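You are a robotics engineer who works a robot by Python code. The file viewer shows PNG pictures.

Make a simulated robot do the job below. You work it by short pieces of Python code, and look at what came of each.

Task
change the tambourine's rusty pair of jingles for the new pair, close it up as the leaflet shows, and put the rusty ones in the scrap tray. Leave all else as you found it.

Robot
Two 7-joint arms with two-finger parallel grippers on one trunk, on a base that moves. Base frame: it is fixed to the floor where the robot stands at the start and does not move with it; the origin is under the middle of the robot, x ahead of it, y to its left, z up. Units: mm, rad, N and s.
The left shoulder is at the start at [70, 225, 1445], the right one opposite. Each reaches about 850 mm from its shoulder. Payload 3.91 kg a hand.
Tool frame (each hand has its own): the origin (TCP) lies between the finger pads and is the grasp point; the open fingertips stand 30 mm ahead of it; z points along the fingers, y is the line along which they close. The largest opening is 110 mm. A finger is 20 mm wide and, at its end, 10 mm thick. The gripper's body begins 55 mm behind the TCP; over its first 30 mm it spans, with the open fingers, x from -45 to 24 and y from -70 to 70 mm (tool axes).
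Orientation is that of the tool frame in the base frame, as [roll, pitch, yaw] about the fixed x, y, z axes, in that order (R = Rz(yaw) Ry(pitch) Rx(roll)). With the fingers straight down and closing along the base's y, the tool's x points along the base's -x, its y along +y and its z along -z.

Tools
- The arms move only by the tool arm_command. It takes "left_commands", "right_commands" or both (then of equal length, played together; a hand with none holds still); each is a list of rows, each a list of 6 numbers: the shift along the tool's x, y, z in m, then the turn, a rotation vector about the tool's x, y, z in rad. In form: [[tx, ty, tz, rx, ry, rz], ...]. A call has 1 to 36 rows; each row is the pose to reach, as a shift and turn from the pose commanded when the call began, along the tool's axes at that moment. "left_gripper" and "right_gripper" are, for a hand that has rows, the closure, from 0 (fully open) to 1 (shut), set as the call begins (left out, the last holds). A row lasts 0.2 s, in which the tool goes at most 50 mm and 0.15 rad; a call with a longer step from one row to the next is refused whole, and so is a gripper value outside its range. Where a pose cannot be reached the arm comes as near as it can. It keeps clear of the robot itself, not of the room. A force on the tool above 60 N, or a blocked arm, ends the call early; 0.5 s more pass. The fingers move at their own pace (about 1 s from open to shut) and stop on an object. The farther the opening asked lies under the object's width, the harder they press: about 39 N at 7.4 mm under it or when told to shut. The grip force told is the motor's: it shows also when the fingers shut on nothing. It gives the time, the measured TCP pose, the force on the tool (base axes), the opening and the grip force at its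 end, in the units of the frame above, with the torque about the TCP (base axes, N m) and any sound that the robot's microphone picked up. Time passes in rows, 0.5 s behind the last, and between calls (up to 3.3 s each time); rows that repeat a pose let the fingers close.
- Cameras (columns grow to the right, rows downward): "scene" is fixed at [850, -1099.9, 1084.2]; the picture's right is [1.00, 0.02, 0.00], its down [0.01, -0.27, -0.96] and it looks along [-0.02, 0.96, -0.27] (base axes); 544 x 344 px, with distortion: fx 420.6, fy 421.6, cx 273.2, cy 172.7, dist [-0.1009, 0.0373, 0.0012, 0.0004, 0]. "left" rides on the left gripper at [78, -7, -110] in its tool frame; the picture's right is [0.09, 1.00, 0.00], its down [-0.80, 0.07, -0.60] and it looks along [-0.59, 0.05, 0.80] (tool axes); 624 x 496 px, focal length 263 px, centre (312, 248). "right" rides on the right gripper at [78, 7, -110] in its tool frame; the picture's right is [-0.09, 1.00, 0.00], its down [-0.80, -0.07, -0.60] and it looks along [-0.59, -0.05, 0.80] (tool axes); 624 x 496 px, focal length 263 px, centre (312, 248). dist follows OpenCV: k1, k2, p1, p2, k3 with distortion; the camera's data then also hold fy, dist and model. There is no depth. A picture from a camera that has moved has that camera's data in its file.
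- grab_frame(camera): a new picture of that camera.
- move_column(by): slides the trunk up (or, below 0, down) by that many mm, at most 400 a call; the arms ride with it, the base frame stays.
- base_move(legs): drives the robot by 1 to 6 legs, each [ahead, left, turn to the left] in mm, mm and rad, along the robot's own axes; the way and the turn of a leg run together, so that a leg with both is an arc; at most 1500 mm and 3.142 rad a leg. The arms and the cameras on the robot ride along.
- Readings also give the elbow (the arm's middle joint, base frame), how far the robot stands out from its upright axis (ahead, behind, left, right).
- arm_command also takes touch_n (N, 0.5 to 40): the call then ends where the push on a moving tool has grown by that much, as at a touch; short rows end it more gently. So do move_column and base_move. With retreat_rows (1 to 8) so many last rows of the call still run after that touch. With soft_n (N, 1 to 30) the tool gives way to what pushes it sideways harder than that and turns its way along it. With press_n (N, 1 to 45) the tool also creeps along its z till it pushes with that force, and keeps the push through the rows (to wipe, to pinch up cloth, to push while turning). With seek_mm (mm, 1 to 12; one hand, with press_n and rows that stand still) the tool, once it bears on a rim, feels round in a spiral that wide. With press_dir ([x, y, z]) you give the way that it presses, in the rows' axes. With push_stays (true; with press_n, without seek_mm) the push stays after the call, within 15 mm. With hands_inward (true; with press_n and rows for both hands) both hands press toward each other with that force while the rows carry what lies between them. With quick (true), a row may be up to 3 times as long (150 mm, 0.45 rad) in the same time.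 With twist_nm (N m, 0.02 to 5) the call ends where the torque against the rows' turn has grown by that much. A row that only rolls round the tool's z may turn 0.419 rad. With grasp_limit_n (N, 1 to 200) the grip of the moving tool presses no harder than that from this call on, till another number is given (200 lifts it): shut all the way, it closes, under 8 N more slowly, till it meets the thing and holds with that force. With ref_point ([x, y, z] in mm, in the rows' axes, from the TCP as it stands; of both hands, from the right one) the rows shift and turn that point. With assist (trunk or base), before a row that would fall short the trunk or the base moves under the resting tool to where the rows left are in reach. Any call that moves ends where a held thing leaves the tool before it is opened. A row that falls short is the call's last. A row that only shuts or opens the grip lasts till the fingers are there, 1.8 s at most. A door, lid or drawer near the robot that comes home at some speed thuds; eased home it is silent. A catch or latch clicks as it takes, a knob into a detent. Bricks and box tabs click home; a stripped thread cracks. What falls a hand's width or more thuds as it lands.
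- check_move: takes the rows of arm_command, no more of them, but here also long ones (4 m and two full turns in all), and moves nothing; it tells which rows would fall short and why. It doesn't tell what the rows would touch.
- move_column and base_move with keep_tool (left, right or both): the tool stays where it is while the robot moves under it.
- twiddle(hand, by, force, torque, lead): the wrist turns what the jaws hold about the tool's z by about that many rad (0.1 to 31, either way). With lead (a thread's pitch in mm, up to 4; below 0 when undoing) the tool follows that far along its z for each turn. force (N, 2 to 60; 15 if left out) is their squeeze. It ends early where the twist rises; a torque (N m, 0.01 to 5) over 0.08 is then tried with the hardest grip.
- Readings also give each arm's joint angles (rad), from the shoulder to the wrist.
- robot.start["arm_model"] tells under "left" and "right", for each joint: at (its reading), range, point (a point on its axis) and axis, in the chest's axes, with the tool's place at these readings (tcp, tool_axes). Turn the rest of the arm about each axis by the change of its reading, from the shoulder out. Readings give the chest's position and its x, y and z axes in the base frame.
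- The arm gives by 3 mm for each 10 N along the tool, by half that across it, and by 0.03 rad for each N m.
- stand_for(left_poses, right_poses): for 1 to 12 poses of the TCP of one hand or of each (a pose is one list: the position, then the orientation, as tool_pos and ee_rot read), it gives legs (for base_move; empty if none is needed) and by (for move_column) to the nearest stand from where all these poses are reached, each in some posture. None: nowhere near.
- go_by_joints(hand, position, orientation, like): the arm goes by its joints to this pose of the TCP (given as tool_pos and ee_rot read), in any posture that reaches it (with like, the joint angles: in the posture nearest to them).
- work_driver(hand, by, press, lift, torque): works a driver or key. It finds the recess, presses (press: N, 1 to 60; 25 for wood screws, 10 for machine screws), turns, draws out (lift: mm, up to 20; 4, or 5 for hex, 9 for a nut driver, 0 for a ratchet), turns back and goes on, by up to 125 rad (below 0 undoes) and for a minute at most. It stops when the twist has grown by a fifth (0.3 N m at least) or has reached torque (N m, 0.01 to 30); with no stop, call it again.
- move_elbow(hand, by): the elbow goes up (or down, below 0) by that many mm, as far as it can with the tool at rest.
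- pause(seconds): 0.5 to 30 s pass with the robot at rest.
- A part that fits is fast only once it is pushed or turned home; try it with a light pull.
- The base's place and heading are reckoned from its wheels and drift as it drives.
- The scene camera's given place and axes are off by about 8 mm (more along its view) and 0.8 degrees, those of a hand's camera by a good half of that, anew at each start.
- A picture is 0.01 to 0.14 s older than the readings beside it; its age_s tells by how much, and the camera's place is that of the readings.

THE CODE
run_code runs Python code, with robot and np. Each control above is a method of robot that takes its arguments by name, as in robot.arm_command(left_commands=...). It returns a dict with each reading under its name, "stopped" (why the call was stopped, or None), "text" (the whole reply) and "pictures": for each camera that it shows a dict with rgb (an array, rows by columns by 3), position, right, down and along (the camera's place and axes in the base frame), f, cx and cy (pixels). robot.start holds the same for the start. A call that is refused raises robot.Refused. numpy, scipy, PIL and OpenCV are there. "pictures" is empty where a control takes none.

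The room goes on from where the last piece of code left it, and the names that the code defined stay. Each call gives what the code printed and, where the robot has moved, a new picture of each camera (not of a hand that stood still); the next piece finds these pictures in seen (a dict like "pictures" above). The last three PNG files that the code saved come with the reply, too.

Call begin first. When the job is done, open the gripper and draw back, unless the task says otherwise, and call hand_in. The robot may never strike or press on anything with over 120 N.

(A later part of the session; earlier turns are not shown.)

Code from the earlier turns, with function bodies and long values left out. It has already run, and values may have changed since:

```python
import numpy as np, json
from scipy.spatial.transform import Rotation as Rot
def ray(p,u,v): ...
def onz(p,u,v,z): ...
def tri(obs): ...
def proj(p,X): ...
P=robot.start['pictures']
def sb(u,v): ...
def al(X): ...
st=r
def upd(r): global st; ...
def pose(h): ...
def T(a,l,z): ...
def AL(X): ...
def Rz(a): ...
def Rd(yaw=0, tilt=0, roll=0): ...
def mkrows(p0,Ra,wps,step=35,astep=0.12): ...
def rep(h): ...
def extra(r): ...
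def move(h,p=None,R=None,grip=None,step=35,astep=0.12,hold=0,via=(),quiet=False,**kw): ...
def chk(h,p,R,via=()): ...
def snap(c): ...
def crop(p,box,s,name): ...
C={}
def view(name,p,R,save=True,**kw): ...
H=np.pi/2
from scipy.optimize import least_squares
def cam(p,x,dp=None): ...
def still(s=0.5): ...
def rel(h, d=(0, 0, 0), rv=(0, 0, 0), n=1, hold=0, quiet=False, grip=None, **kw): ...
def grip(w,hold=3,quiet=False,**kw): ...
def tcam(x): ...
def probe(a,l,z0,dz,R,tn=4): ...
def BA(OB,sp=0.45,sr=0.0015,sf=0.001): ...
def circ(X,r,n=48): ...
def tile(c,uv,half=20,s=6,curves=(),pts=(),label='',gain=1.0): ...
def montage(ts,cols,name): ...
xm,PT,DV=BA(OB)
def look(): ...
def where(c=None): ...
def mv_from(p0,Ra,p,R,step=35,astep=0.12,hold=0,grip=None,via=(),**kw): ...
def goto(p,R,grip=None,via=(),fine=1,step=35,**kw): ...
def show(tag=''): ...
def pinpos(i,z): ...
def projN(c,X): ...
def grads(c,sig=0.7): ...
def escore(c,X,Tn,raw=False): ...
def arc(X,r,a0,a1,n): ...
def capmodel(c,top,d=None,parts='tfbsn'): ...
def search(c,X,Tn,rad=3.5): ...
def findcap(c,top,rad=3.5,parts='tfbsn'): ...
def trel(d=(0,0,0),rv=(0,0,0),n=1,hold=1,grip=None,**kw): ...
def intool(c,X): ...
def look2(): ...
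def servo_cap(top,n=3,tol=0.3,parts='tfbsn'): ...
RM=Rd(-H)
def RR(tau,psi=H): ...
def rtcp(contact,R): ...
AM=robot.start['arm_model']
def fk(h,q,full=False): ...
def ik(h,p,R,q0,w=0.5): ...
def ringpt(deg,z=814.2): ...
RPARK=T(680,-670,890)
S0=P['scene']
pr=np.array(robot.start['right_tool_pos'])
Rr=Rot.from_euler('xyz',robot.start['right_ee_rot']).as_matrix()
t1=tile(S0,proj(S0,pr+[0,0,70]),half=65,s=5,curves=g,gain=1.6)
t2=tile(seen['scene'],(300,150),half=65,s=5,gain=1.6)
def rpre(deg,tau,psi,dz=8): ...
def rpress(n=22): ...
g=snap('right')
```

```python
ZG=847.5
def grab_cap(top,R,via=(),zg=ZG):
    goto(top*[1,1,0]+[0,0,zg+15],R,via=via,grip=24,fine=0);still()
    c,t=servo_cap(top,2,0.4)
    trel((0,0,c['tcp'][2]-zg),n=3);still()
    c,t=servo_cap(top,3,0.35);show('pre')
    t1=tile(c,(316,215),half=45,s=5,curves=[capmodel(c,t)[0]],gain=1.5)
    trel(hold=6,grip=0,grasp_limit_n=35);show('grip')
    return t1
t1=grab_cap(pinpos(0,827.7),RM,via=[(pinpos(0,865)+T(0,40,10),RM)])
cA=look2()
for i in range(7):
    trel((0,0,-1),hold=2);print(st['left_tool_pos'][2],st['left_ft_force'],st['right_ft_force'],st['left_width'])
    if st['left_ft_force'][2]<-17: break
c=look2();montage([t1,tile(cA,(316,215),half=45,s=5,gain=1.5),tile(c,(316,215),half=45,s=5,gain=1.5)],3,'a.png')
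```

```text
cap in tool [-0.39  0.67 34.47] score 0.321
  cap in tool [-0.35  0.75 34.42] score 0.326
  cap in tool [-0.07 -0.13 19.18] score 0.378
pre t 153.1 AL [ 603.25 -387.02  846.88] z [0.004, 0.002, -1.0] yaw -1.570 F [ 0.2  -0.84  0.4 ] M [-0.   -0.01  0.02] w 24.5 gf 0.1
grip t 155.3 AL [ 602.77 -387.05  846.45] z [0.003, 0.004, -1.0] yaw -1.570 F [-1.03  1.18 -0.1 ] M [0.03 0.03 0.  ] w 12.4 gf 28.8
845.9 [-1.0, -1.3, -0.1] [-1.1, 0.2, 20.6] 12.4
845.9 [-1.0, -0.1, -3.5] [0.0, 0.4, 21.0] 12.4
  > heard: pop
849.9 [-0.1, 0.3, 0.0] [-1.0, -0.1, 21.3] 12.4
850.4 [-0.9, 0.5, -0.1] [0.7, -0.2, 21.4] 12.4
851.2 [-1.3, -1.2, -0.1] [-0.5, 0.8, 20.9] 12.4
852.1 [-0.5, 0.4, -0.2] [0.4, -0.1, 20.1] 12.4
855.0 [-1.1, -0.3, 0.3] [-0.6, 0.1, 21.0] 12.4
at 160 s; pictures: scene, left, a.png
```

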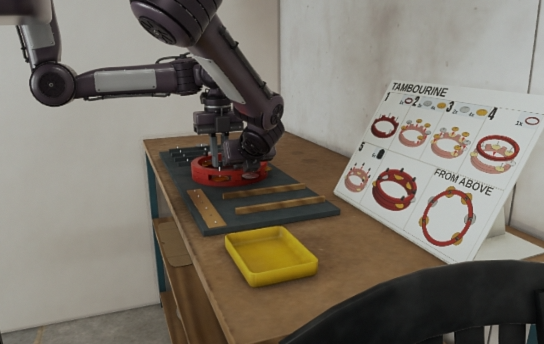

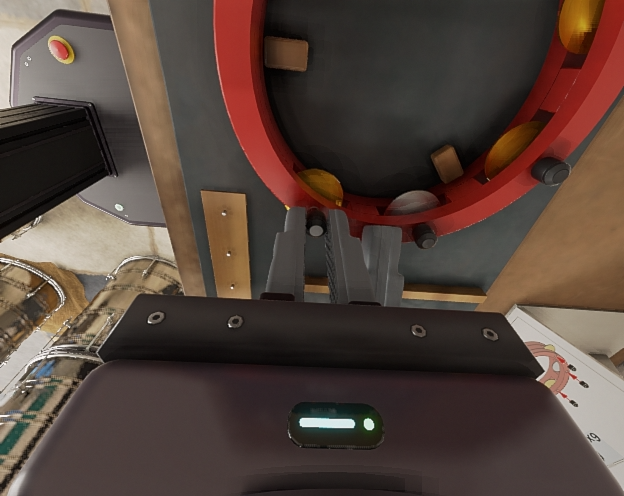

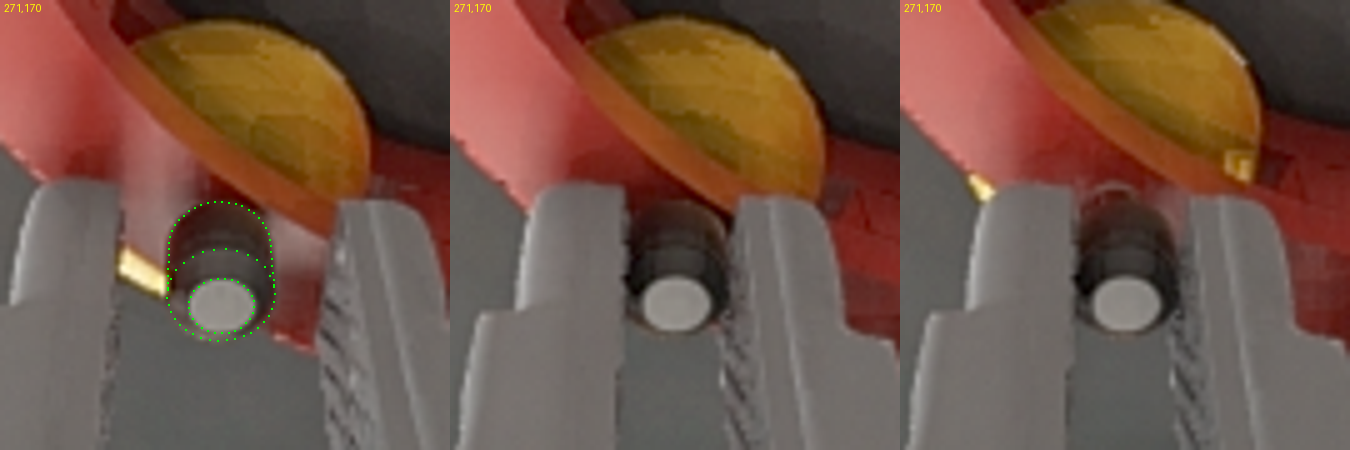

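```python
trel((0,0,-22),n=3);still();show()
c=look2();cP0=c
t1=tile(c,(316,200),half=45,s=8,gain=1.5,pts=[pinpos(0,814.2)])
t1.save('a.png')
def rlift():
    rel('right',(0,0,12),n=3,quiet=True);rel('right',(0,0,28),n=1,quiet=True)
def rpark():
    rlift();p,R=pose('right')
    move('right',RPARK,RR(1.0,1.3),via=[(p-70*np.array([R[0,2],R[1,2],0])+[0,0,10],R)])
rpark()
for l in (-617,-575):
  for yw in (-2.5,-3.1):
    chk('left',T(531,l,806),Rd(yw),via=[(T(560,-420,875),Rd(-2.2)),(T(533,-480,860),Rd(yw)),(T(531,l,850),Rd(yw))])
print(st['left_joint angles'],AL(st['left_elbow']))
```

```text
t 162.1 AL [ 602.55 -385.81  875.5 ] z [0.003, 0.004, -1.0] yaw -1.570 F [ 0.13 -0.48  0.  ] M [ 0.01 -0.    0.03] w 12.4 gf 29.3
right t 166.7 AL [ 679.66 -672.41  889.8 ] zaxis [0.225, 0.811, -0.54] F [-1.3, -0.7, -1.1] M [-0.01, 0.02, -0.02] w 0.1 gf 30.5 stop None
  > right joints allow a turn about the tool's z of: [6.283, -1.222]
left hand would fall short: row 10, 11 (row 10: the arm would meet the robot's body; short by 12.0 mm and 0.0 rad; another posture of the arm reaches the last pose; with assist the robot looks for a place from which the rows are in reach)
left hand would fall short: row 14, 15 (row 14: the arm would meet the robot's body; short by 11.0 mm and 0.0 rad; another posture of the arm reaches the last pose; with assist the robot looks for a place from which the rows are in reach)
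every row is in reach
every row is in reach
[0.058, -0.082, -0.045, 1.662, -0.518, -1.738, -0.991] [ 256.43 -328.61 1033.3 ]
at 167 s; pictures: scene, right, left, a.png
```

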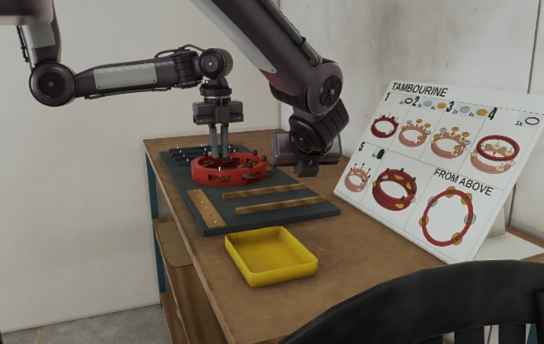

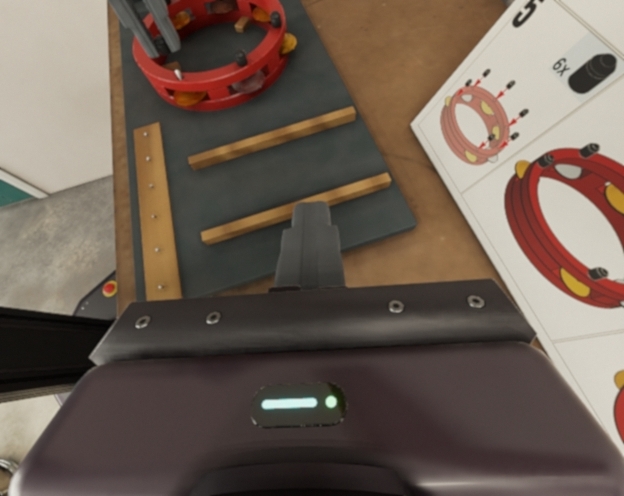

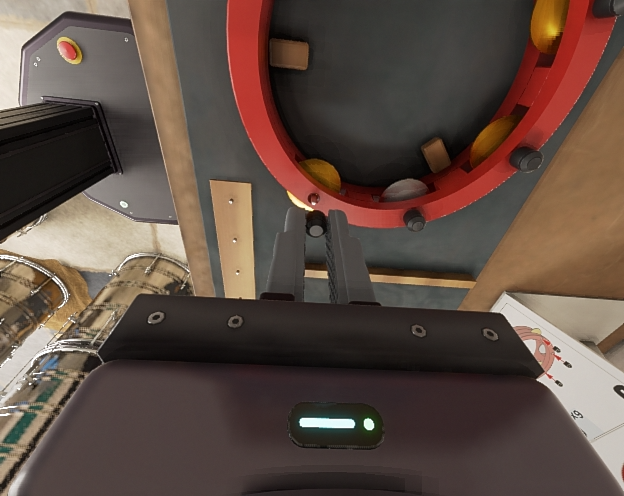

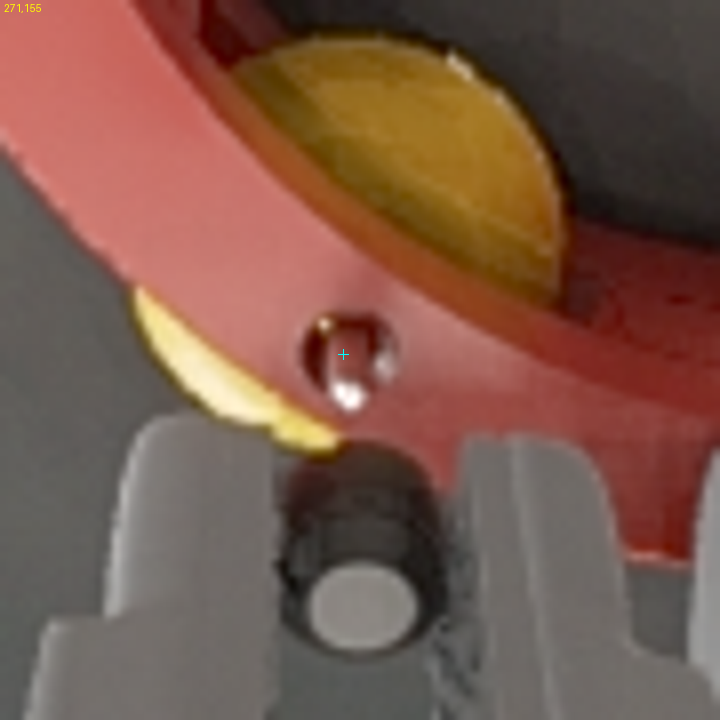

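```python
RS=Rd(-2.5)
goto(T(560,-420,865),RS,fine=0)
r=upd(robot.move_elbow(hand='left',by=60));print(st['left_joint angles'],AL(st['left_elbow']));extra(r)
chk('left',T(531,-617,806),RS,via=[(T(533,-480,850),RS),(T(531,-617,835),RS)])
```

```text
[-0.028, -0.148, -0.024, 1.709, -0.913, -1.759, -1.56] [ 227.64 -350.85 1032.2 ]
  > left hand out of reach, approached as far as the arm can: row 1
left hand would fall short: row 5, 6 (row 5: the arm would meet the robot's body; short by 17.0 mm and 0.0 rad; another posture of the arm reaches the last pose; with assist the robot looks for a place from which the rows are in reach)
at 170 s; pictures: scene, left
```

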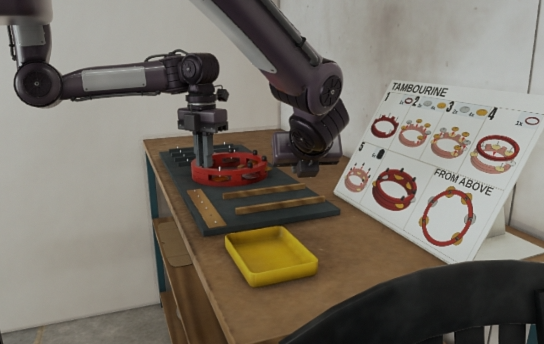

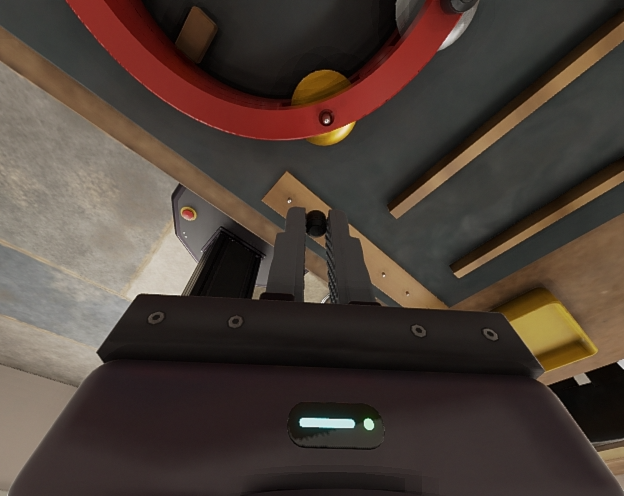

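```python
RPARK=T(700,-740,900)
move('right',RPARK,RR(1.0,1.3))
chk('left',T(531,-617,806),RS,via=[(T(533,-480,850),RS),(T(531,-617,835),RS)])
for j2 in (0.1,0.3,0.5):
    q0=np.array(st['left_joint angles']);q0[1]=j2;q0[2]=-0.3-j2
    q,e=ik('left',*pose('left'),q0);print(q,e,AL(fk('left',q,True)[2][3]))
```

```text
right t 171.3 AL [ 699.11 -737.55  901.7 ] zaxis [0.225, 0.811, -0.54] F [0.1, -0.1, 0.8] M [0.01, -0.01, 0.02] w 0.1 gf 30.1 stop None
  > right joints allow a turn about the tool's z of: [6.283, -1.222]
left hand would fall short: row 5, 6 (row 5: the arm would meet the robot's body; short by 17.0 mm and 0.0 rad; another posture of the arm reaches the last pose; with assist the robot looks for a place from which the rows are in reach)
[-0.03 -0.13 -0.06  1.72 -0.81 -1.75 -1.63] 0.0007833767223138762 [ 227.41 -343.69 1031.39]
[-0.04 -0.11 -0.08  1.72 -0.75 -1.74 -1.67] 0.0012483503767968772 [ 225.48 -340.32 1030.92]
[-0.05 -0.1  -0.09  1.73 -0.69 -1.74 -1.71] 0.0016973647359194149 [ 223.77 -337.12 1030.53]
at 171 s; pictures: scene, right
```

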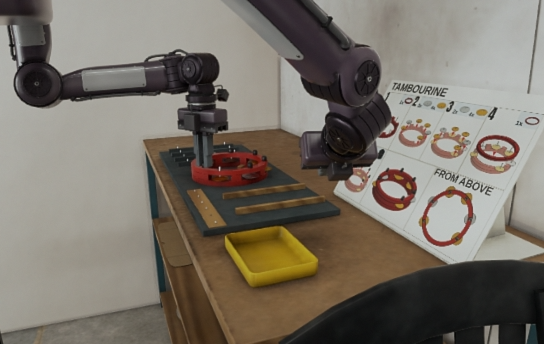

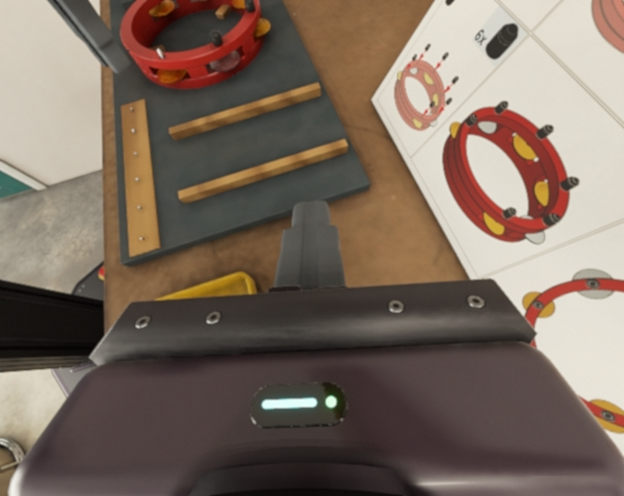

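```python
for yw in (-1.57,-1.0,-0.5,0,0.8):
    print(yw);chk('left',T(531,-617,806),Rd(yw),via=[(T(540,-460,840),Rd(-2.0)),(T(533,-470,835),Rd(min(yw,-0.6))),(T(533,-470,835),Rd(yw)),(T(531,-617,835),Rd(yw))])
print(robot.stand_for(left_poses=[list(T(531,-617,806))+list(Rot.from_matrix(RM).as_euler('xyz'))])['text'])
```

```text
-1.57
left hand would fall short: row 11, 12 (row 11: the arm would meet the robot's body; short by 8.0 mm and 0.0 rad; another posture of the arm reaches the last pose; with assist the robot looks for a place from which the rows are in reach)
-1.0
left hand would fall short: row 15, 16 (row 15: the arm would meet the robot's body; short by 6.0 mm and 0.0 rad; another posture of the arm reaches the last pose; with assist the robot looks for a place from which the rows are in reach)
-0.5
left hand would fall short: row 18, 19 (row 18: the arm would meet the robot's body; short by 9.0 mm and 0.0 rad; another posture of the arm reaches the last pose; with assist the robot looks for a place from which the rows are in reach)
0
left hand would fall short: row 22, 23 (row 22: the arm would meet the robot's body; short by 14.0 mm and 0.0 rad; another posture of the arm reaches the last pose; with assist the robot looks for a place from which the rows are in reach)
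0.8
left hand would fall short: row 23, 24, 25, 26, 27 (row 23: joint 5, 7 at its end (1 is at the shoulder); short by 3.0 mm and 0.925 rad; another posture of the arm reaches the last pose; with assist the robot looks for a place from which the rows are in reach)
legs: []
by: -100.0
at 171 s; pictures: scene
```

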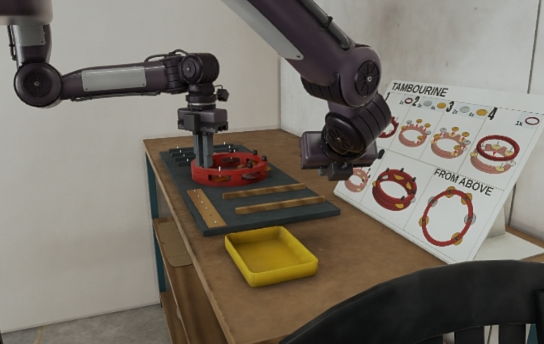

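```python
def ikj(h,p,R,q0,j,val):
    lo,hi=np.array(AM[h]['range']).T
    def f(q):
        P_,R_=fk(h,q);return np.r_[P_-p,300*Rot.from_matrix(R_.T@R).as_rotvec(),0.1*(q-q0),30*(q[j]-val)]
    s=least_squares(f,np.clip(q0,lo+0.06,hi-0.06),bounds=(lo+0.05,hi-0.05),max_nfev=100)
    return s.x,np.linalg.norm(s.fun[:6])
pp=T(620,-440,880)
for j5 in (-0.5,0,0.4,0.8,1.2):
    for X in (pp,T(531,-617,806)):
        q,e=ikj('left',X,RM,np.array(st['left_joint angles']),4,j5);print(j5,q,round(e,2),AL(fk('left',q,True)[2][3]))
```

```text
-0.5 [ 0.15 -0.11 -0.16  1.55 -0.5  -1.73 -0.88] 0.0 [ 282.71 -340.18 1037.73]
-0.5 [ 0.21 -0.13 -0.71  1.25 -0.5  -1.49 -0.34] 0.0 [ 295.31 -358.26 1043.57]
0 [ 0.14 -0.05 -0.31  1.57 -0.   -1.72 -1.25] 0.0 [ 279.84 -325.44 1035.71]
0 [ 0.16 -0.15 -0.76  1.29 -0.   -1.5  -0.79] 0.0 [ 277.98 -364.04 1040.62]
0.4 [ 0.17 -0.01 -0.42  1.56  0.4  -1.73 -1.53] 0.0 [ 287.72 -316.98 1036.98]
0.4 [ 0.14 -0.19 -0.8   1.26  0.4  -1.49 -1.14] 0.0 [ 272.74 -376.65 1042.46]
0.8 [ 0.23  0.01 -0.53  1.5   0.8  -1.75 -1.83] 0.0 [ 303.98 -312.19 1041.13]
0.8 [ 0.14 -0.28 -0.79  1.19  0.8  -1.45 -1.53] 0.0 [ 271.39 -400.7  1049.32]
1.2 [ 0.32  0.03 -0.65  1.41  1.2  -1.8  -2.13] 0.0 [ 327.85 -309.82 1049.22]
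1.2 [ 0.14 -0.35 -0.75  1.13  1.03 -1.39 -1.78] 1.85 [ 270.08 -421.32 1057.  ]
at 171 s; pictures: none, as the robot has not moved
```

```python
RS=Rd(-2.2)
def pegpos(i,z): return T(533.8-0.64*i,-411.4-41.0*i,z)
goto(pegpos(4,828),RS,via=[(T(533,-480,850),RS)],fine=0);still();show()
c=look2()
def heldcap(c,z=19.3,rad=1.5):
    top=c['tcp']+c['R']@[0,0,z]
    t,s=findcap(c,top,rad=rad,parts='tfbn');return t,s
t,s=heldcap(c);print(intool(c,t),s)
montage([tile(c,(316,205),half=35,s=10,gain=1.3,curves=[capmodel(c,t)[0],circ(pegpos(4,778.6),1.5,16)]),tile(c,proj(c,pegpos(3,778)),half=35,s=10,gain=1.3,curves=[circ(pegpos(3,778.6),1.5,16)])],2,'a.png')
```

```text
t 173.7 AL [ 530.5  -577.1   827.84] z [0.002, -0.001, -1.0] yaw 4.082 F [ 0.24 -0.21  0.9 ] M [-0.02 -0.    0.03] w 12.4 gf 28.9
[ 0.04  0.35 19.3 ] 0.3834536791889041
at 174 s; pictures: scene, left, a.png
```

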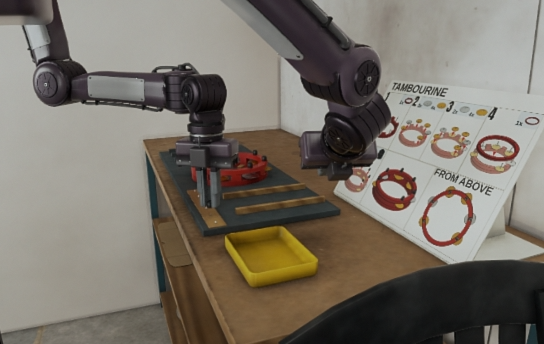

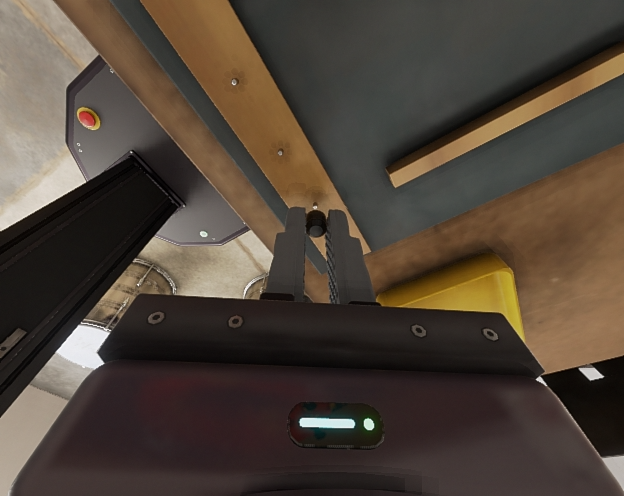

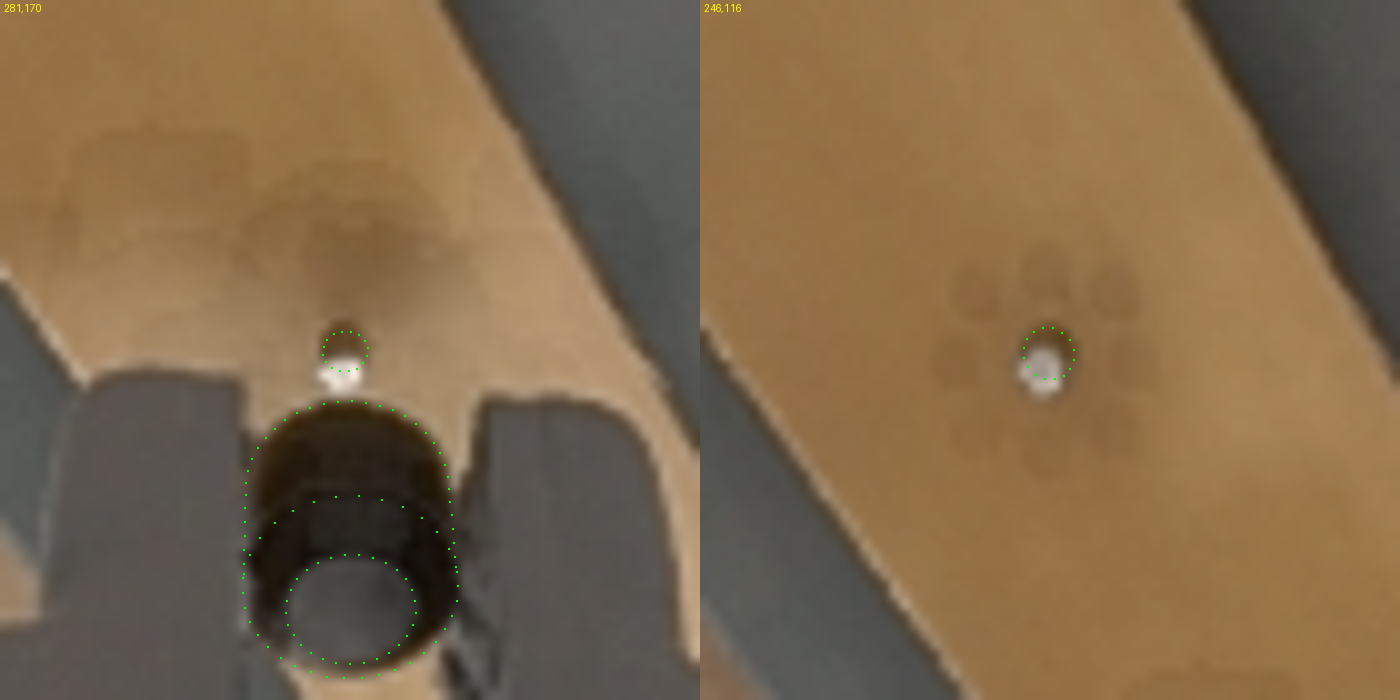

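```python
PEG=dict(rt=1.1,r=1.5,ch=0.4,h=4.6)
def findpeg(c,base,d=PEG,rad=3.5,parts='fbs'):
    top=base+[0,0,d['h']];X,Tn=capmodel(c,top,d,parts);dd,s=search(c,X,Tn,rad);return top+dd,s
for h in (3,3.5,4,4.5,5,5.5,6):
    d=dict(PEG,h=h);print(h,[round(findpeg(c,pegpos(i,775.7),d)[1],3) for i in (2,3,4)],[round(findpeg(C9,pegpos(i,775.7),d)[1],3) for C9 in [cam(C['c9'],xm,DV['c9'])] for i in range(6)])
pg,s=findpeg(c,pegpos(4,775.7));print(intool(c,pg),AL(pg))
montage([tile(c,proj(c,pegpos(i,778)),half=12,s=16,gain=1.3,curves=[capmodel(c,findpeg(c,pegpos(i,775.7))[0],PEG,'fbs')[0][::2]]) for i in (2,3,4)],3,'a.png')
```

```text
3 [np.float64(0.325), np.float64(0.331), np.float64(0.418)] [np.float64(0.382), np.float64(0.401), np.float64(0.343), np.float64(0.318), np.float64(0.343), np.float64(0.347)]
3.5 [np.float64(0.312), np.float64(0.317), np.float64(0.393)] [np.float64(0.362), np.float64(0.385), np.float64(0.331), np.float64(0.302), np.float64(0.356), np.float64(0.355)]
4 [np.float64(0.306), np.float64(0.303), np.float64(0.366)] [np.float64(0.351), np.float64(0.368), np.float64(0.317), np.float64(0.312), np.float64(0.365), np.float64(0.364)]
4.5 [np.float64(0.309), np.float64(0.308), np.float64(0.377)] [np.float64(0.352), np.float64(0.35), np.float64(0.311), np.float64(0.319), np.float64(0.367), np.float64(0.364)]
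5 [np.float64(0.312), np.float64(0.309), np.float64(0.384)] [np.float64(0.349), np.float64(0.348), np.float64(0.311), np.float64(0.323), np.float64(0.362), np.float64(0.353)]
5.5 [np.float64(0.311), np.float64(0.308), np.float64(0.385)] [np.float64(0.343), np.float64(0.346), np.float64(0.309), np.float64(0.324), np.float64(0.353), np.float64(0.334)]
6 [np.float64(0.307), np.float64(0.305), np.float64(0.383)] [np.float64(0.333), np.float64(0.342), np.float64(0.306), np.float64(0.322), np.float64(0.339), np.float64(0.309)]
[ 0.24  0.26 47.54] [ 530.55 -576.3   780.3 ]
at 174 s; pictures: a.png
```

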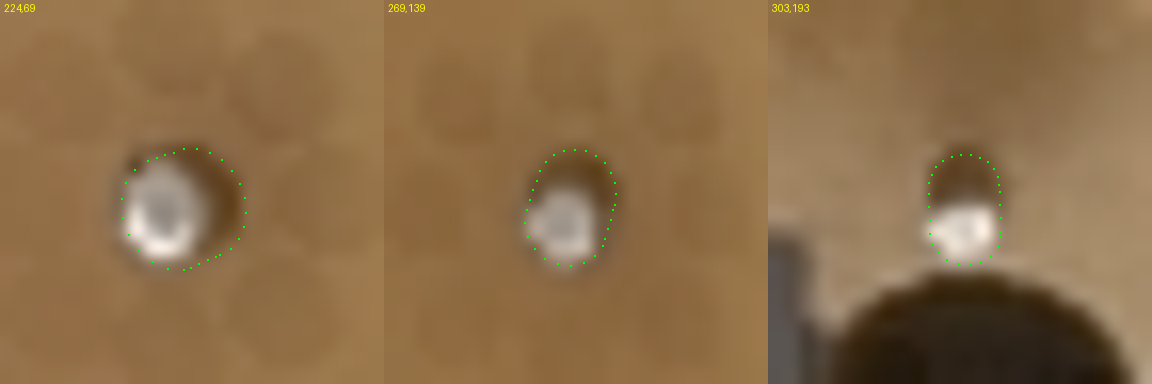

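```python
PEG['h']=5.0
def servo_peg(base,d,n=3,tol=0.3,parts='fbs',rad=3.5):
    for i in range(n):
        c=look2();t,s0=heldcap(c);pg,s=findpeg(c,base,d,parts=parts,rad=rad);e=intool(c,pg)-intool(c,t)
        print('  cap',intool(c,t),'%.3f'%s0,'peg-cap',e,'%.3f'%s,'off map',AL(pg-base)[:2])
        if np.linalg.norm(e[:2])<tol or i==n-1: break
        trel((e[0],e[1],0));still()
    return c,t,pg
c,t,pg=servo_peg(pegpos(4,775.7),PEG)
z=c['tcp'][2]
trel((0,0,z-816),n=2);show()
trel((0,0,10),n=12,hold=0,touch_n=4);show()
c=look2();tile(c,(316,205),half=35,s=10,gain=1.3).save('a.png')
```

```text
cap [ 0.04  0.35 19.3 ] 0.387 peg-cap [ 0.35 -0.13 27.84] 0.388 off map [-0.64 -0.77]
  cap [-0.01  0.36 19.3 ] 0.390 peg-cap [-0.21 -0.1  27.64] 0.396 off map [-0.63 -0.88]
 t 176.0 AL [ 530.72 -575.19  815.99] z [0.003, -0.001, -1.0] yaw 4.082 F [ 0.    0.54 -0.5 ] M [-0.02 -0.01  0.  ] w 12.4 gf 29.2
  > stopped in row 11 (left hand): the force on the tool changed by as much as was asked; the commanded pose now lies on the row's line, as far along as the tool got
 t 178.6 AL [ 530.55 -576.67  809.12] z [0.002, -0.001, -1.0] yaw 4.083 F [ 0.86  1.05 -0.2 ] M [ 0.   -0.02  0.03] w 12.4 gf 29.1
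at 179 s; pictures: scene, left, a.png
```

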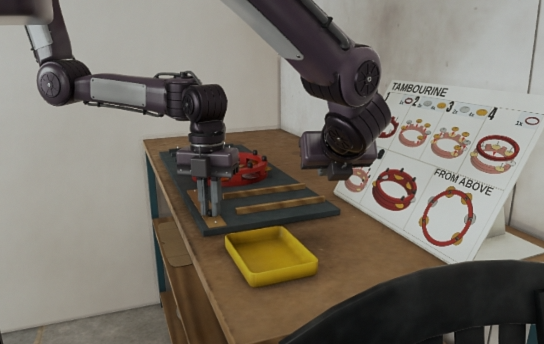

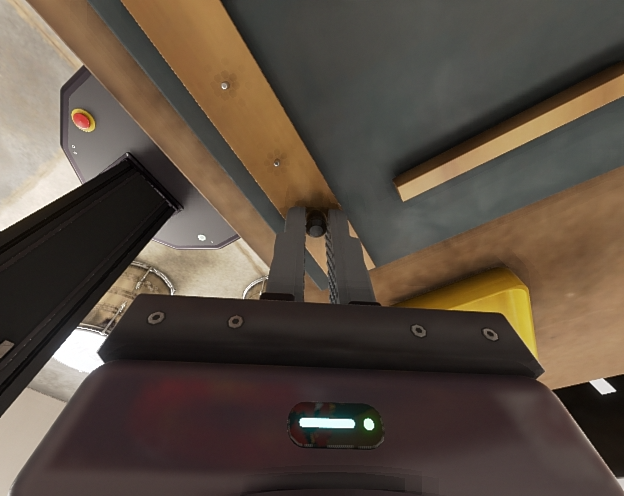

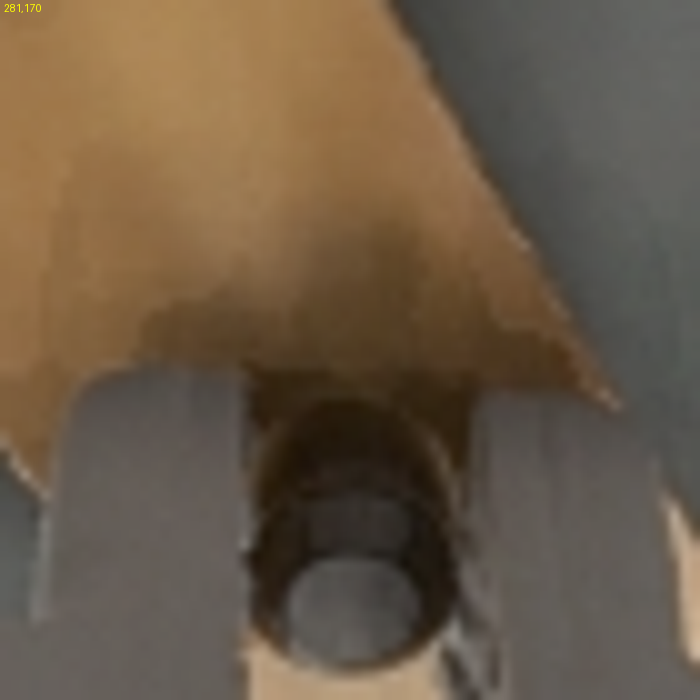

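```python
def letgo(w=24,up=25):
    trel(hold=3,grip=w);trel((0,0,-up),n=3)
letgo();c=look2();t,s=findcap(c,pegpos(4,789.3));print(AL(t),s)
tl=[tile(c,(316,205),half=45,s=5,gain=1.5,curves=[capmodel(c,t)[0]])]
goto(T(560,-420,875),Rd(-2.0),via=[(T(533,-520,860),RS)],fine=0)
goto(T(660,-300,880),RM,fine=0)
def pull(i,deg,tau,psi,n=25):
    assert rpre(deg,tau,psi)
    rpress(n)
    assert st['right_ft_force'][2]>n-6
    top=pinpos(i,827.7)
    t1=grab_cap(top,RM,via=[(pinpos(i,875)+T(0,15,0),RM)])
    assert 11<st['left_width']<13.5
    r=trel((0,0,-5),n=8,hold=1);show('pulled');print('   right F',st['right_ft_force'])
    assert abs(st['left_ft_force'][2])<1.8
    trel((0,0,-24),n=3);still()
    c=look2();t,s=heldcap(c);print('  held',intool(c,t),s)
    return [t1,tile(c,(316,205),half=45,s=5,gain=1.5)],c
ts,cP1=pull(1,-104,1.0,H)
montage(tl+ts,3,'a.png')
```

```text
[ 530.23 -575.63  789.3 ] 0.3530695516108379
every row is in reach
right t 187.5 AL [ 628.55 -414.77  845.3 ] zaxis [-0.0, 0.839, -0.544] F [-0.6, 0.7, -0.2] M [0.0, 0.0, 0.03] w 0.1 gf 29.9 stop None
  > right joints allow a turn about the tool's z of: [5.411, -1.396]
  err [0.91 0.56 6.48] [0.97, 0.237, -1.744, 1.051, -0.328, 0.403, -2.374]
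right t 190.2 AL [ 628.71 -415.7   839.2 ] zaxis [-0.002, 0.839, -0.544] F [0.2, -0.4, 0.5] M [-0.01, 0.02, -0.01] w 0.1 gf 30.2 stop stopped in row 11 (right hand): the force on the tool changed by as much as was asked; the commanded pose now lies on the row's line, as far along as the tool got
  contact z 814.49722575942
right t 191.5 AL [ 632.07 -412.    838.2 ] zaxis [0.001, 0.858, -0.513] F [1.6, 0.8, 24.8] M [0.46, 0.2, -0.03] w 0.1 gf 30.1 stop None
  > right joints allow a turn about the tool's z of: [5.411, -1.396]
  cap in tool [-4.12 -0.14 35.79] score 0.326
  cap in tool [ 0.29 -0.89 35.27] score 0.327
  cap in tool [ 1.06 -0.41 19.52] score 0.370
  cap in tool [-0.58 -0.14 20.41] score 0.341
  cap in tool [-0.47 -0.15 20.42] score 0.336
pre t 198.1 AL [ 676.67 -395.22  848.12] z [-0.002, 0.002, -1.0] yaw -1.572 F [ 0.39  0.16 -1.2 ] M [ 0.    0.01 -0.04] w 24.3 gf 0.1
grip t 200.3 AL [ 676.76 -396.71  847.94] z [-0.003, 0.004, -1.0] yaw -1.571 F [-1.32  2.05 -0.1 ] M [0.04 0.   0.  ] w 12.3 gf 29.4
  > heard: pop
pulled t 202.2 AL [ 676.9  -396.61  852.17] z [-0.003, 0.003, -1.0] yaw -1.572 F [0.08 0.72 0.7 ] M [0.02 0.01 0.02] w 12.3 gf 29.1
   right F [-1.1, -0.8, 23.2]
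  held [ 0.27  0.38 19.3 ] 0.4081518881086535
at 204 s; pictures: scene, right, left, a.png
```

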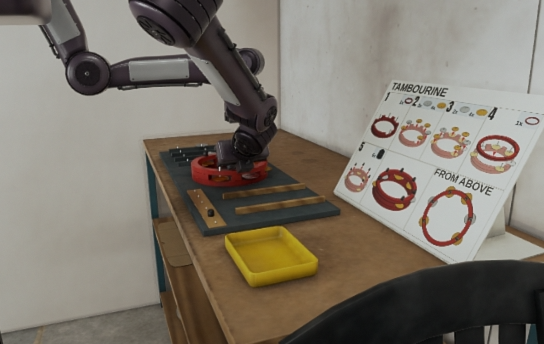

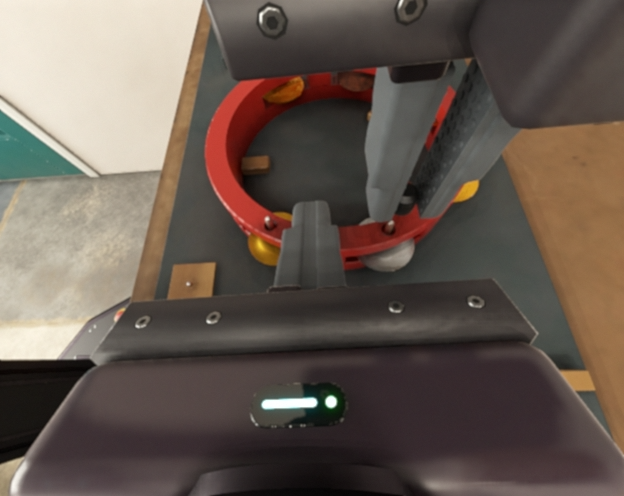

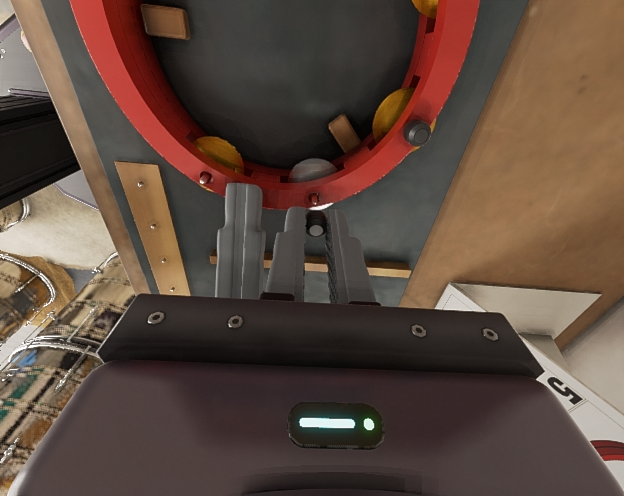

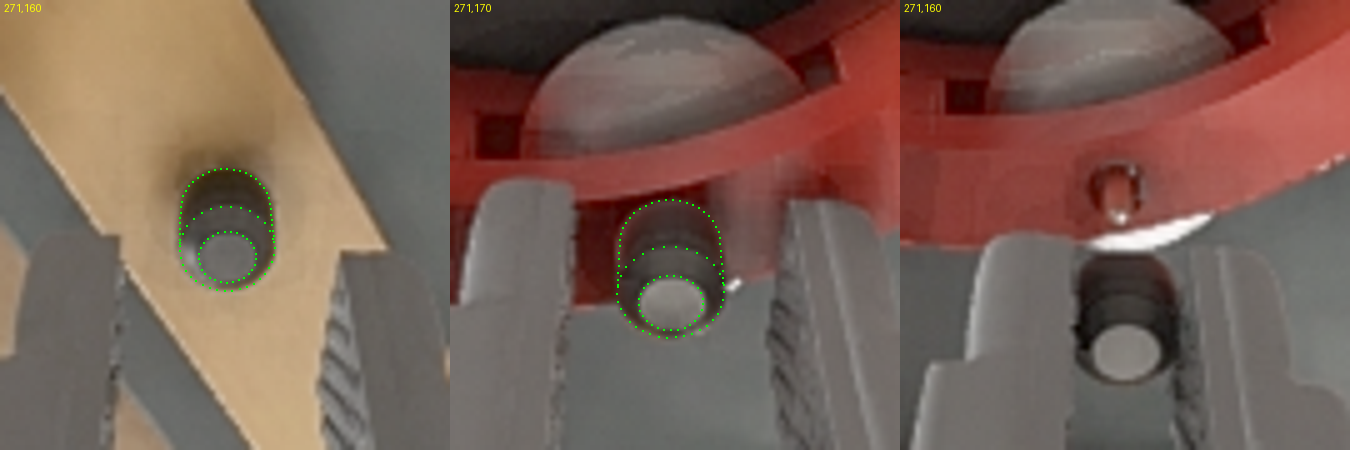

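```python
HZ=20.2
def heldcap(c,z=None,rad=1.8):
    top=c['tcp']+c['R']@[0,0,HZ if z is None else z]
    return findcap(c,top,rad=rad,parts='tfbn')
def grab_cap(top,R,via=(),zg=ZG,rad=4.5):
    global HZ
    goto(top*[1,1,0]+[0,0,zg+15],R,via=via,grip=24,fine=0);still()
    c=look2();t,s=findcap(c,top,rad=rad);e=intool(c,t);print('  first',e,'%.3f'%s,'off map',AL(t-top)[:2]);top=t
    trel((e[0],e[1],c['tcp'][2]-zg),n=3);still()
    c,t=servo_cap(top,3,0.45);show('pre')
    t1=tile(c,(316,215),half=45,s=5,curves=[capmodel(c,t)[0]],gain=1.5)
    z1=intool(c,t)[2]
    trel(hold=6,grip=0,grasp_limit_n=35);show('grip')
    HZ=(z1+where()[0][2]-top[2])/2
    return t1
def park_cap(k,via):
    goto(pegpos(k,829),RS,via=via,fine=0);still()
    c,t,pg=servo_peg(pegpos(k,775.7),PEG,tol=0.35)
    t1=tile(c,(316,205),half=28,s=8,gain=1.5,curves=[capmodel(c,t)[0][::2],capmodel(c,pg,PEG,'fbs')[0][::4]])
    trel((0,0,c['tcp'][2]-817),n=2,hold=0)
    trel((0,0,11),n=13,hold=0,touch_n=4);show('down')
    z=where()[0][2];print('  above expected',z-(789.3+HZ))
    assert z-(789.3+HZ)<1.8
    letgo();c=look2();t,s=findcap(c,pegpos(k,789.3));print('  parked',AL(t),s)
    return [t1,tile(c,(316,195),half=28,s=8,gain=1.5,curves=[capmodel(c,t)[0][::2]])]
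rpark()
ts=park_cap(3,[(T(570,-430,870),RS),(T(533,-490,850),RS)])
montage(ts,2,'a.png')
```

```text
right t 208.8 AL [ 700.58 -741.61  899.4 ] zaxis [0.23, 0.808, -0.542] F [0.4, 0.1, -0.6] M [-0.01, -0.01, -0.01] w 0.1 gf 30.4 stop None
  > right joints allow a turn about the tool's z of: [6.283, -1.222]
  cap [-0.39  0.51 20.2 ] 0.387 peg-cap [-0.5   0.7  28.14] 0.389 off map [-1.   -1.26]
  cap [-0.35  0.45 20.2 ] 0.394 peg-cap [-0.33  0.53 28.59] 0.361 off map [-1.11 -1.38]
  cap [-0.31  0.43 20.2 ] 0.388 peg-cap [ 2.6  -0.46 28.65] 0.354 off map [0.02 0.32]
  > stopped in row 9 (left hand): the force on the tool changed by as much as was asked; the commanded pose now lies on the row's line, as far along as the tool got
down t 217.8 AL [ 530.53 -536.69  812.16] z [0.006, -0.002, -1.0] yaw 4.084 F [ 0.56  0.31 -0.5 ] M [ 0.05 -0.01 -0.02] w 12.3 gf 28.9
  above expected 2.660655595680396
Traceback (most recent call last):
  File "code53", line 28, in <module>
    ts=park_cap(3,[(T(570,-430,870),RS),(T(533,-490,850),RS)])
  File "code53", line 24, in park_cap
    assert z-(789.3+HZ)<1.8
           ^^^^^^^^^^^^^^^^
AssertionError
at 218 s; pictures: scene, right, left
```

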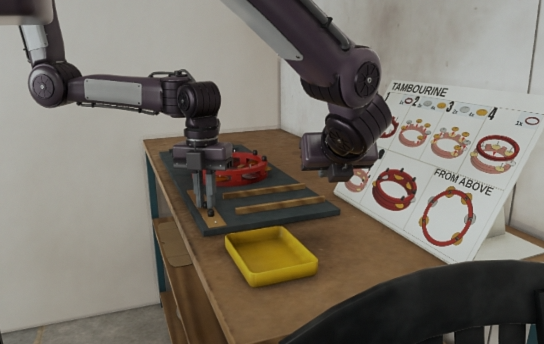

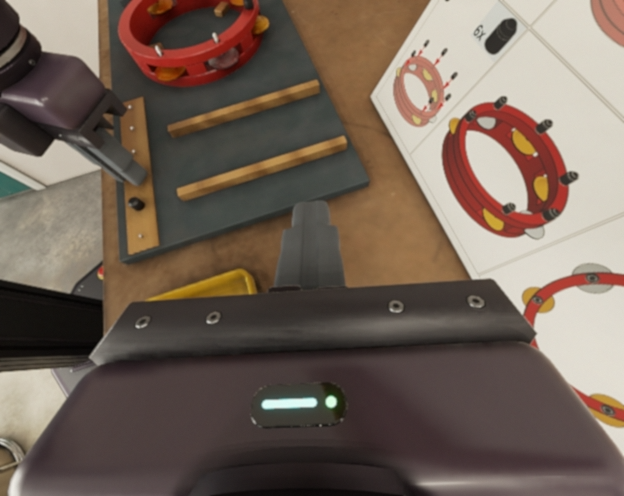

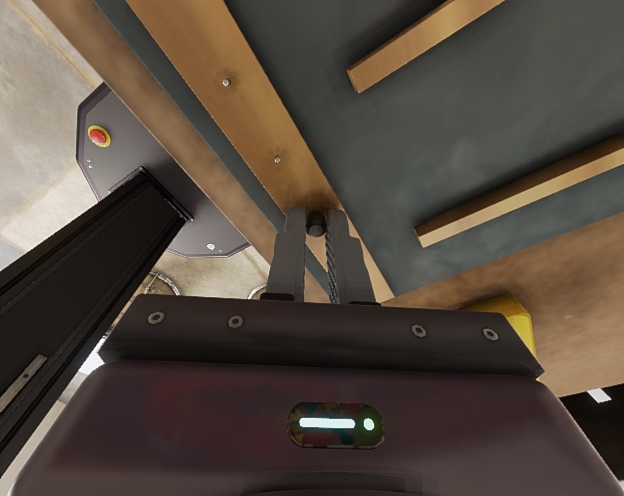

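```python
def nudge(ex,ey,up=8,dz=0):
    rows=[[ex/1000,ey/1000,-up/1000,0,0,0],[ex/1000,ey/1000,(dz-up/2)/1000,0,0,0],[ex/1000,ey/1000,dz/1000,0,0,0],[ex/1000,ey/1000,dz/1000,0,0,0]]
    upd(robot.arm_command(left_commands=[[float(x) for x in r_] for r_ in rows]));still()
nudge(0,0,up=28,dz=-18)
c=look2();t,s0=heldcap(c);pg,s=findpeg(c,pegpos(3,775.7));print(intool(c,t),intool(c,pg)-intool(c,t),s,AL(c['tcp']))
tile(c,(316,205),half=25,s=14,gain=1.3,curves=[capmodel(c,t)[0][::2],capmodel(c,pg,PEG,'fbs')[0][::3]]).save('a.png')
```

```text
[-0.35  0.45 20.2 ] [ 2.62 -0.18 29.17] 0.3313947030857516 [ 528.69 -536.2   830.07]
at 219 s; pictures: scene, left, a.png
```

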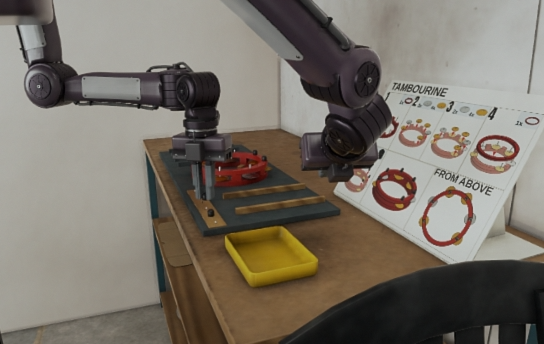

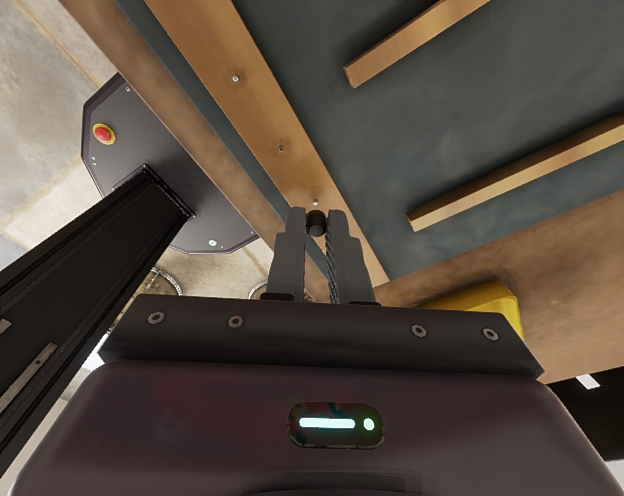

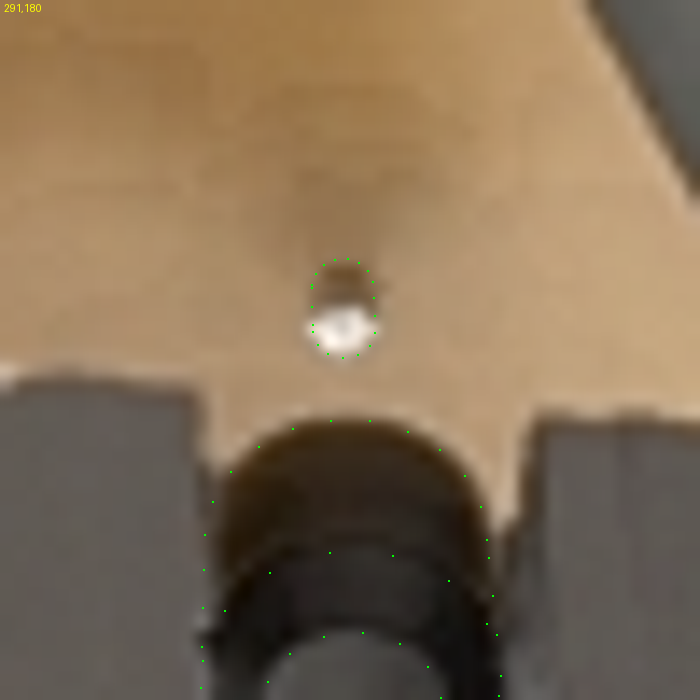

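```python
def servo_peg(base,d,n=6,tol=0.45,parts='fbs',rad=3.5,k=0.85):
    for i in range(n):
        c=look2();t,s0=heldcap(c);pg,s=findpeg(c,base,d,parts=parts,rad=rad);e=intool(c,pg)-intool(c,t)
        print('  cap',intool(c,t),'%.3f'%s0,'peg-cap',e,'%.3f'%s,'off map',AL(pg-base)[:2])
        if np.linalg.norm(e[:2])<tol or i==n-1: break
        nudge(k*e[0],k*e[1])
    assert np.linalg.norm(e[:2])<0.9
    return c,t,pg
def servo_cap(top,n=3,tol=0.3,parts='tfbsn'):
    for i in range(n):
        c=look2();t,s=findcap(c,top,parts=parts);e=intool(c,t)
        print('  cap in tool',e,'score %.3f'%s)
        if np.linalg.norm(e[:2])<tol or i==n-1: break
        nudge(0.85*e[0],0.85*e[1],up=6)
    return c,t
def seat_cap(k):
    c,t,pg=servo_peg(pegpos(k,775.7),PEG)
    t1=tile(c,(316,205),half=28,s=8,gain=1.5,curves=[capmodel(c,t)[0][::2],capmodel(c,pg,PEG,'fbs')[0][::4]])
    trel((0,0,c['tcp'][2]-817),n=2,hold=0)
    trel((0,0,11),n=13,hold=0,touch_n=4);show('down')
    z=where()[0][2];print('  above expected',z-(789.3+HZ))
    assert z-(789.3+HZ)<1.8
    letgo();c=look2();t,s=findcap(c,pegpos(k,789.3));print('  parked',AL(t),s)
    return [t1,tile(c,(316,195),half=28,s=8,gain=1.5,curves=[capmodel(c,t)[0][::2]])]
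def park_cap(k,via):
    goto(pegpos(k,829),RS,via=list(via)+[(pegpos(k,842),RS)],fine=0);still()
    return seat_cap(k)
montage(seat_cap(3),2,'a.png')
```

```text
cap [-0.34  0.49 20.2 ] 0.393 peg-cap [ 2.56 -0.22 29.17] 0.333 off map [-1.41 -0.4 ]
  cap [-0.29  0.48 20.2 ] 0.394 peg-cap [ 0.08 -0.08 28.92] 0.385 off map [0.04 0.9 ]
  > stopped in row 13 (left hand): the force on the tool changed by as much as was asked; the commanded pose now lies on the row's line, as far along as the tool got
down t 224.6 AL [ 532.04 -534.73  809.08] z [0.003, -0.002, -1.0] yaw 4.082 F [-0.48 -0.13  0.3 ] M [0.   0.   0.03] w 12.3 gf 29.1
  above expected -0.419401677267615
  parked [ 531.44 -534.28  789.3 ] 0.36345010964684094
at 227 s; pictures: scene, left, a.png
```

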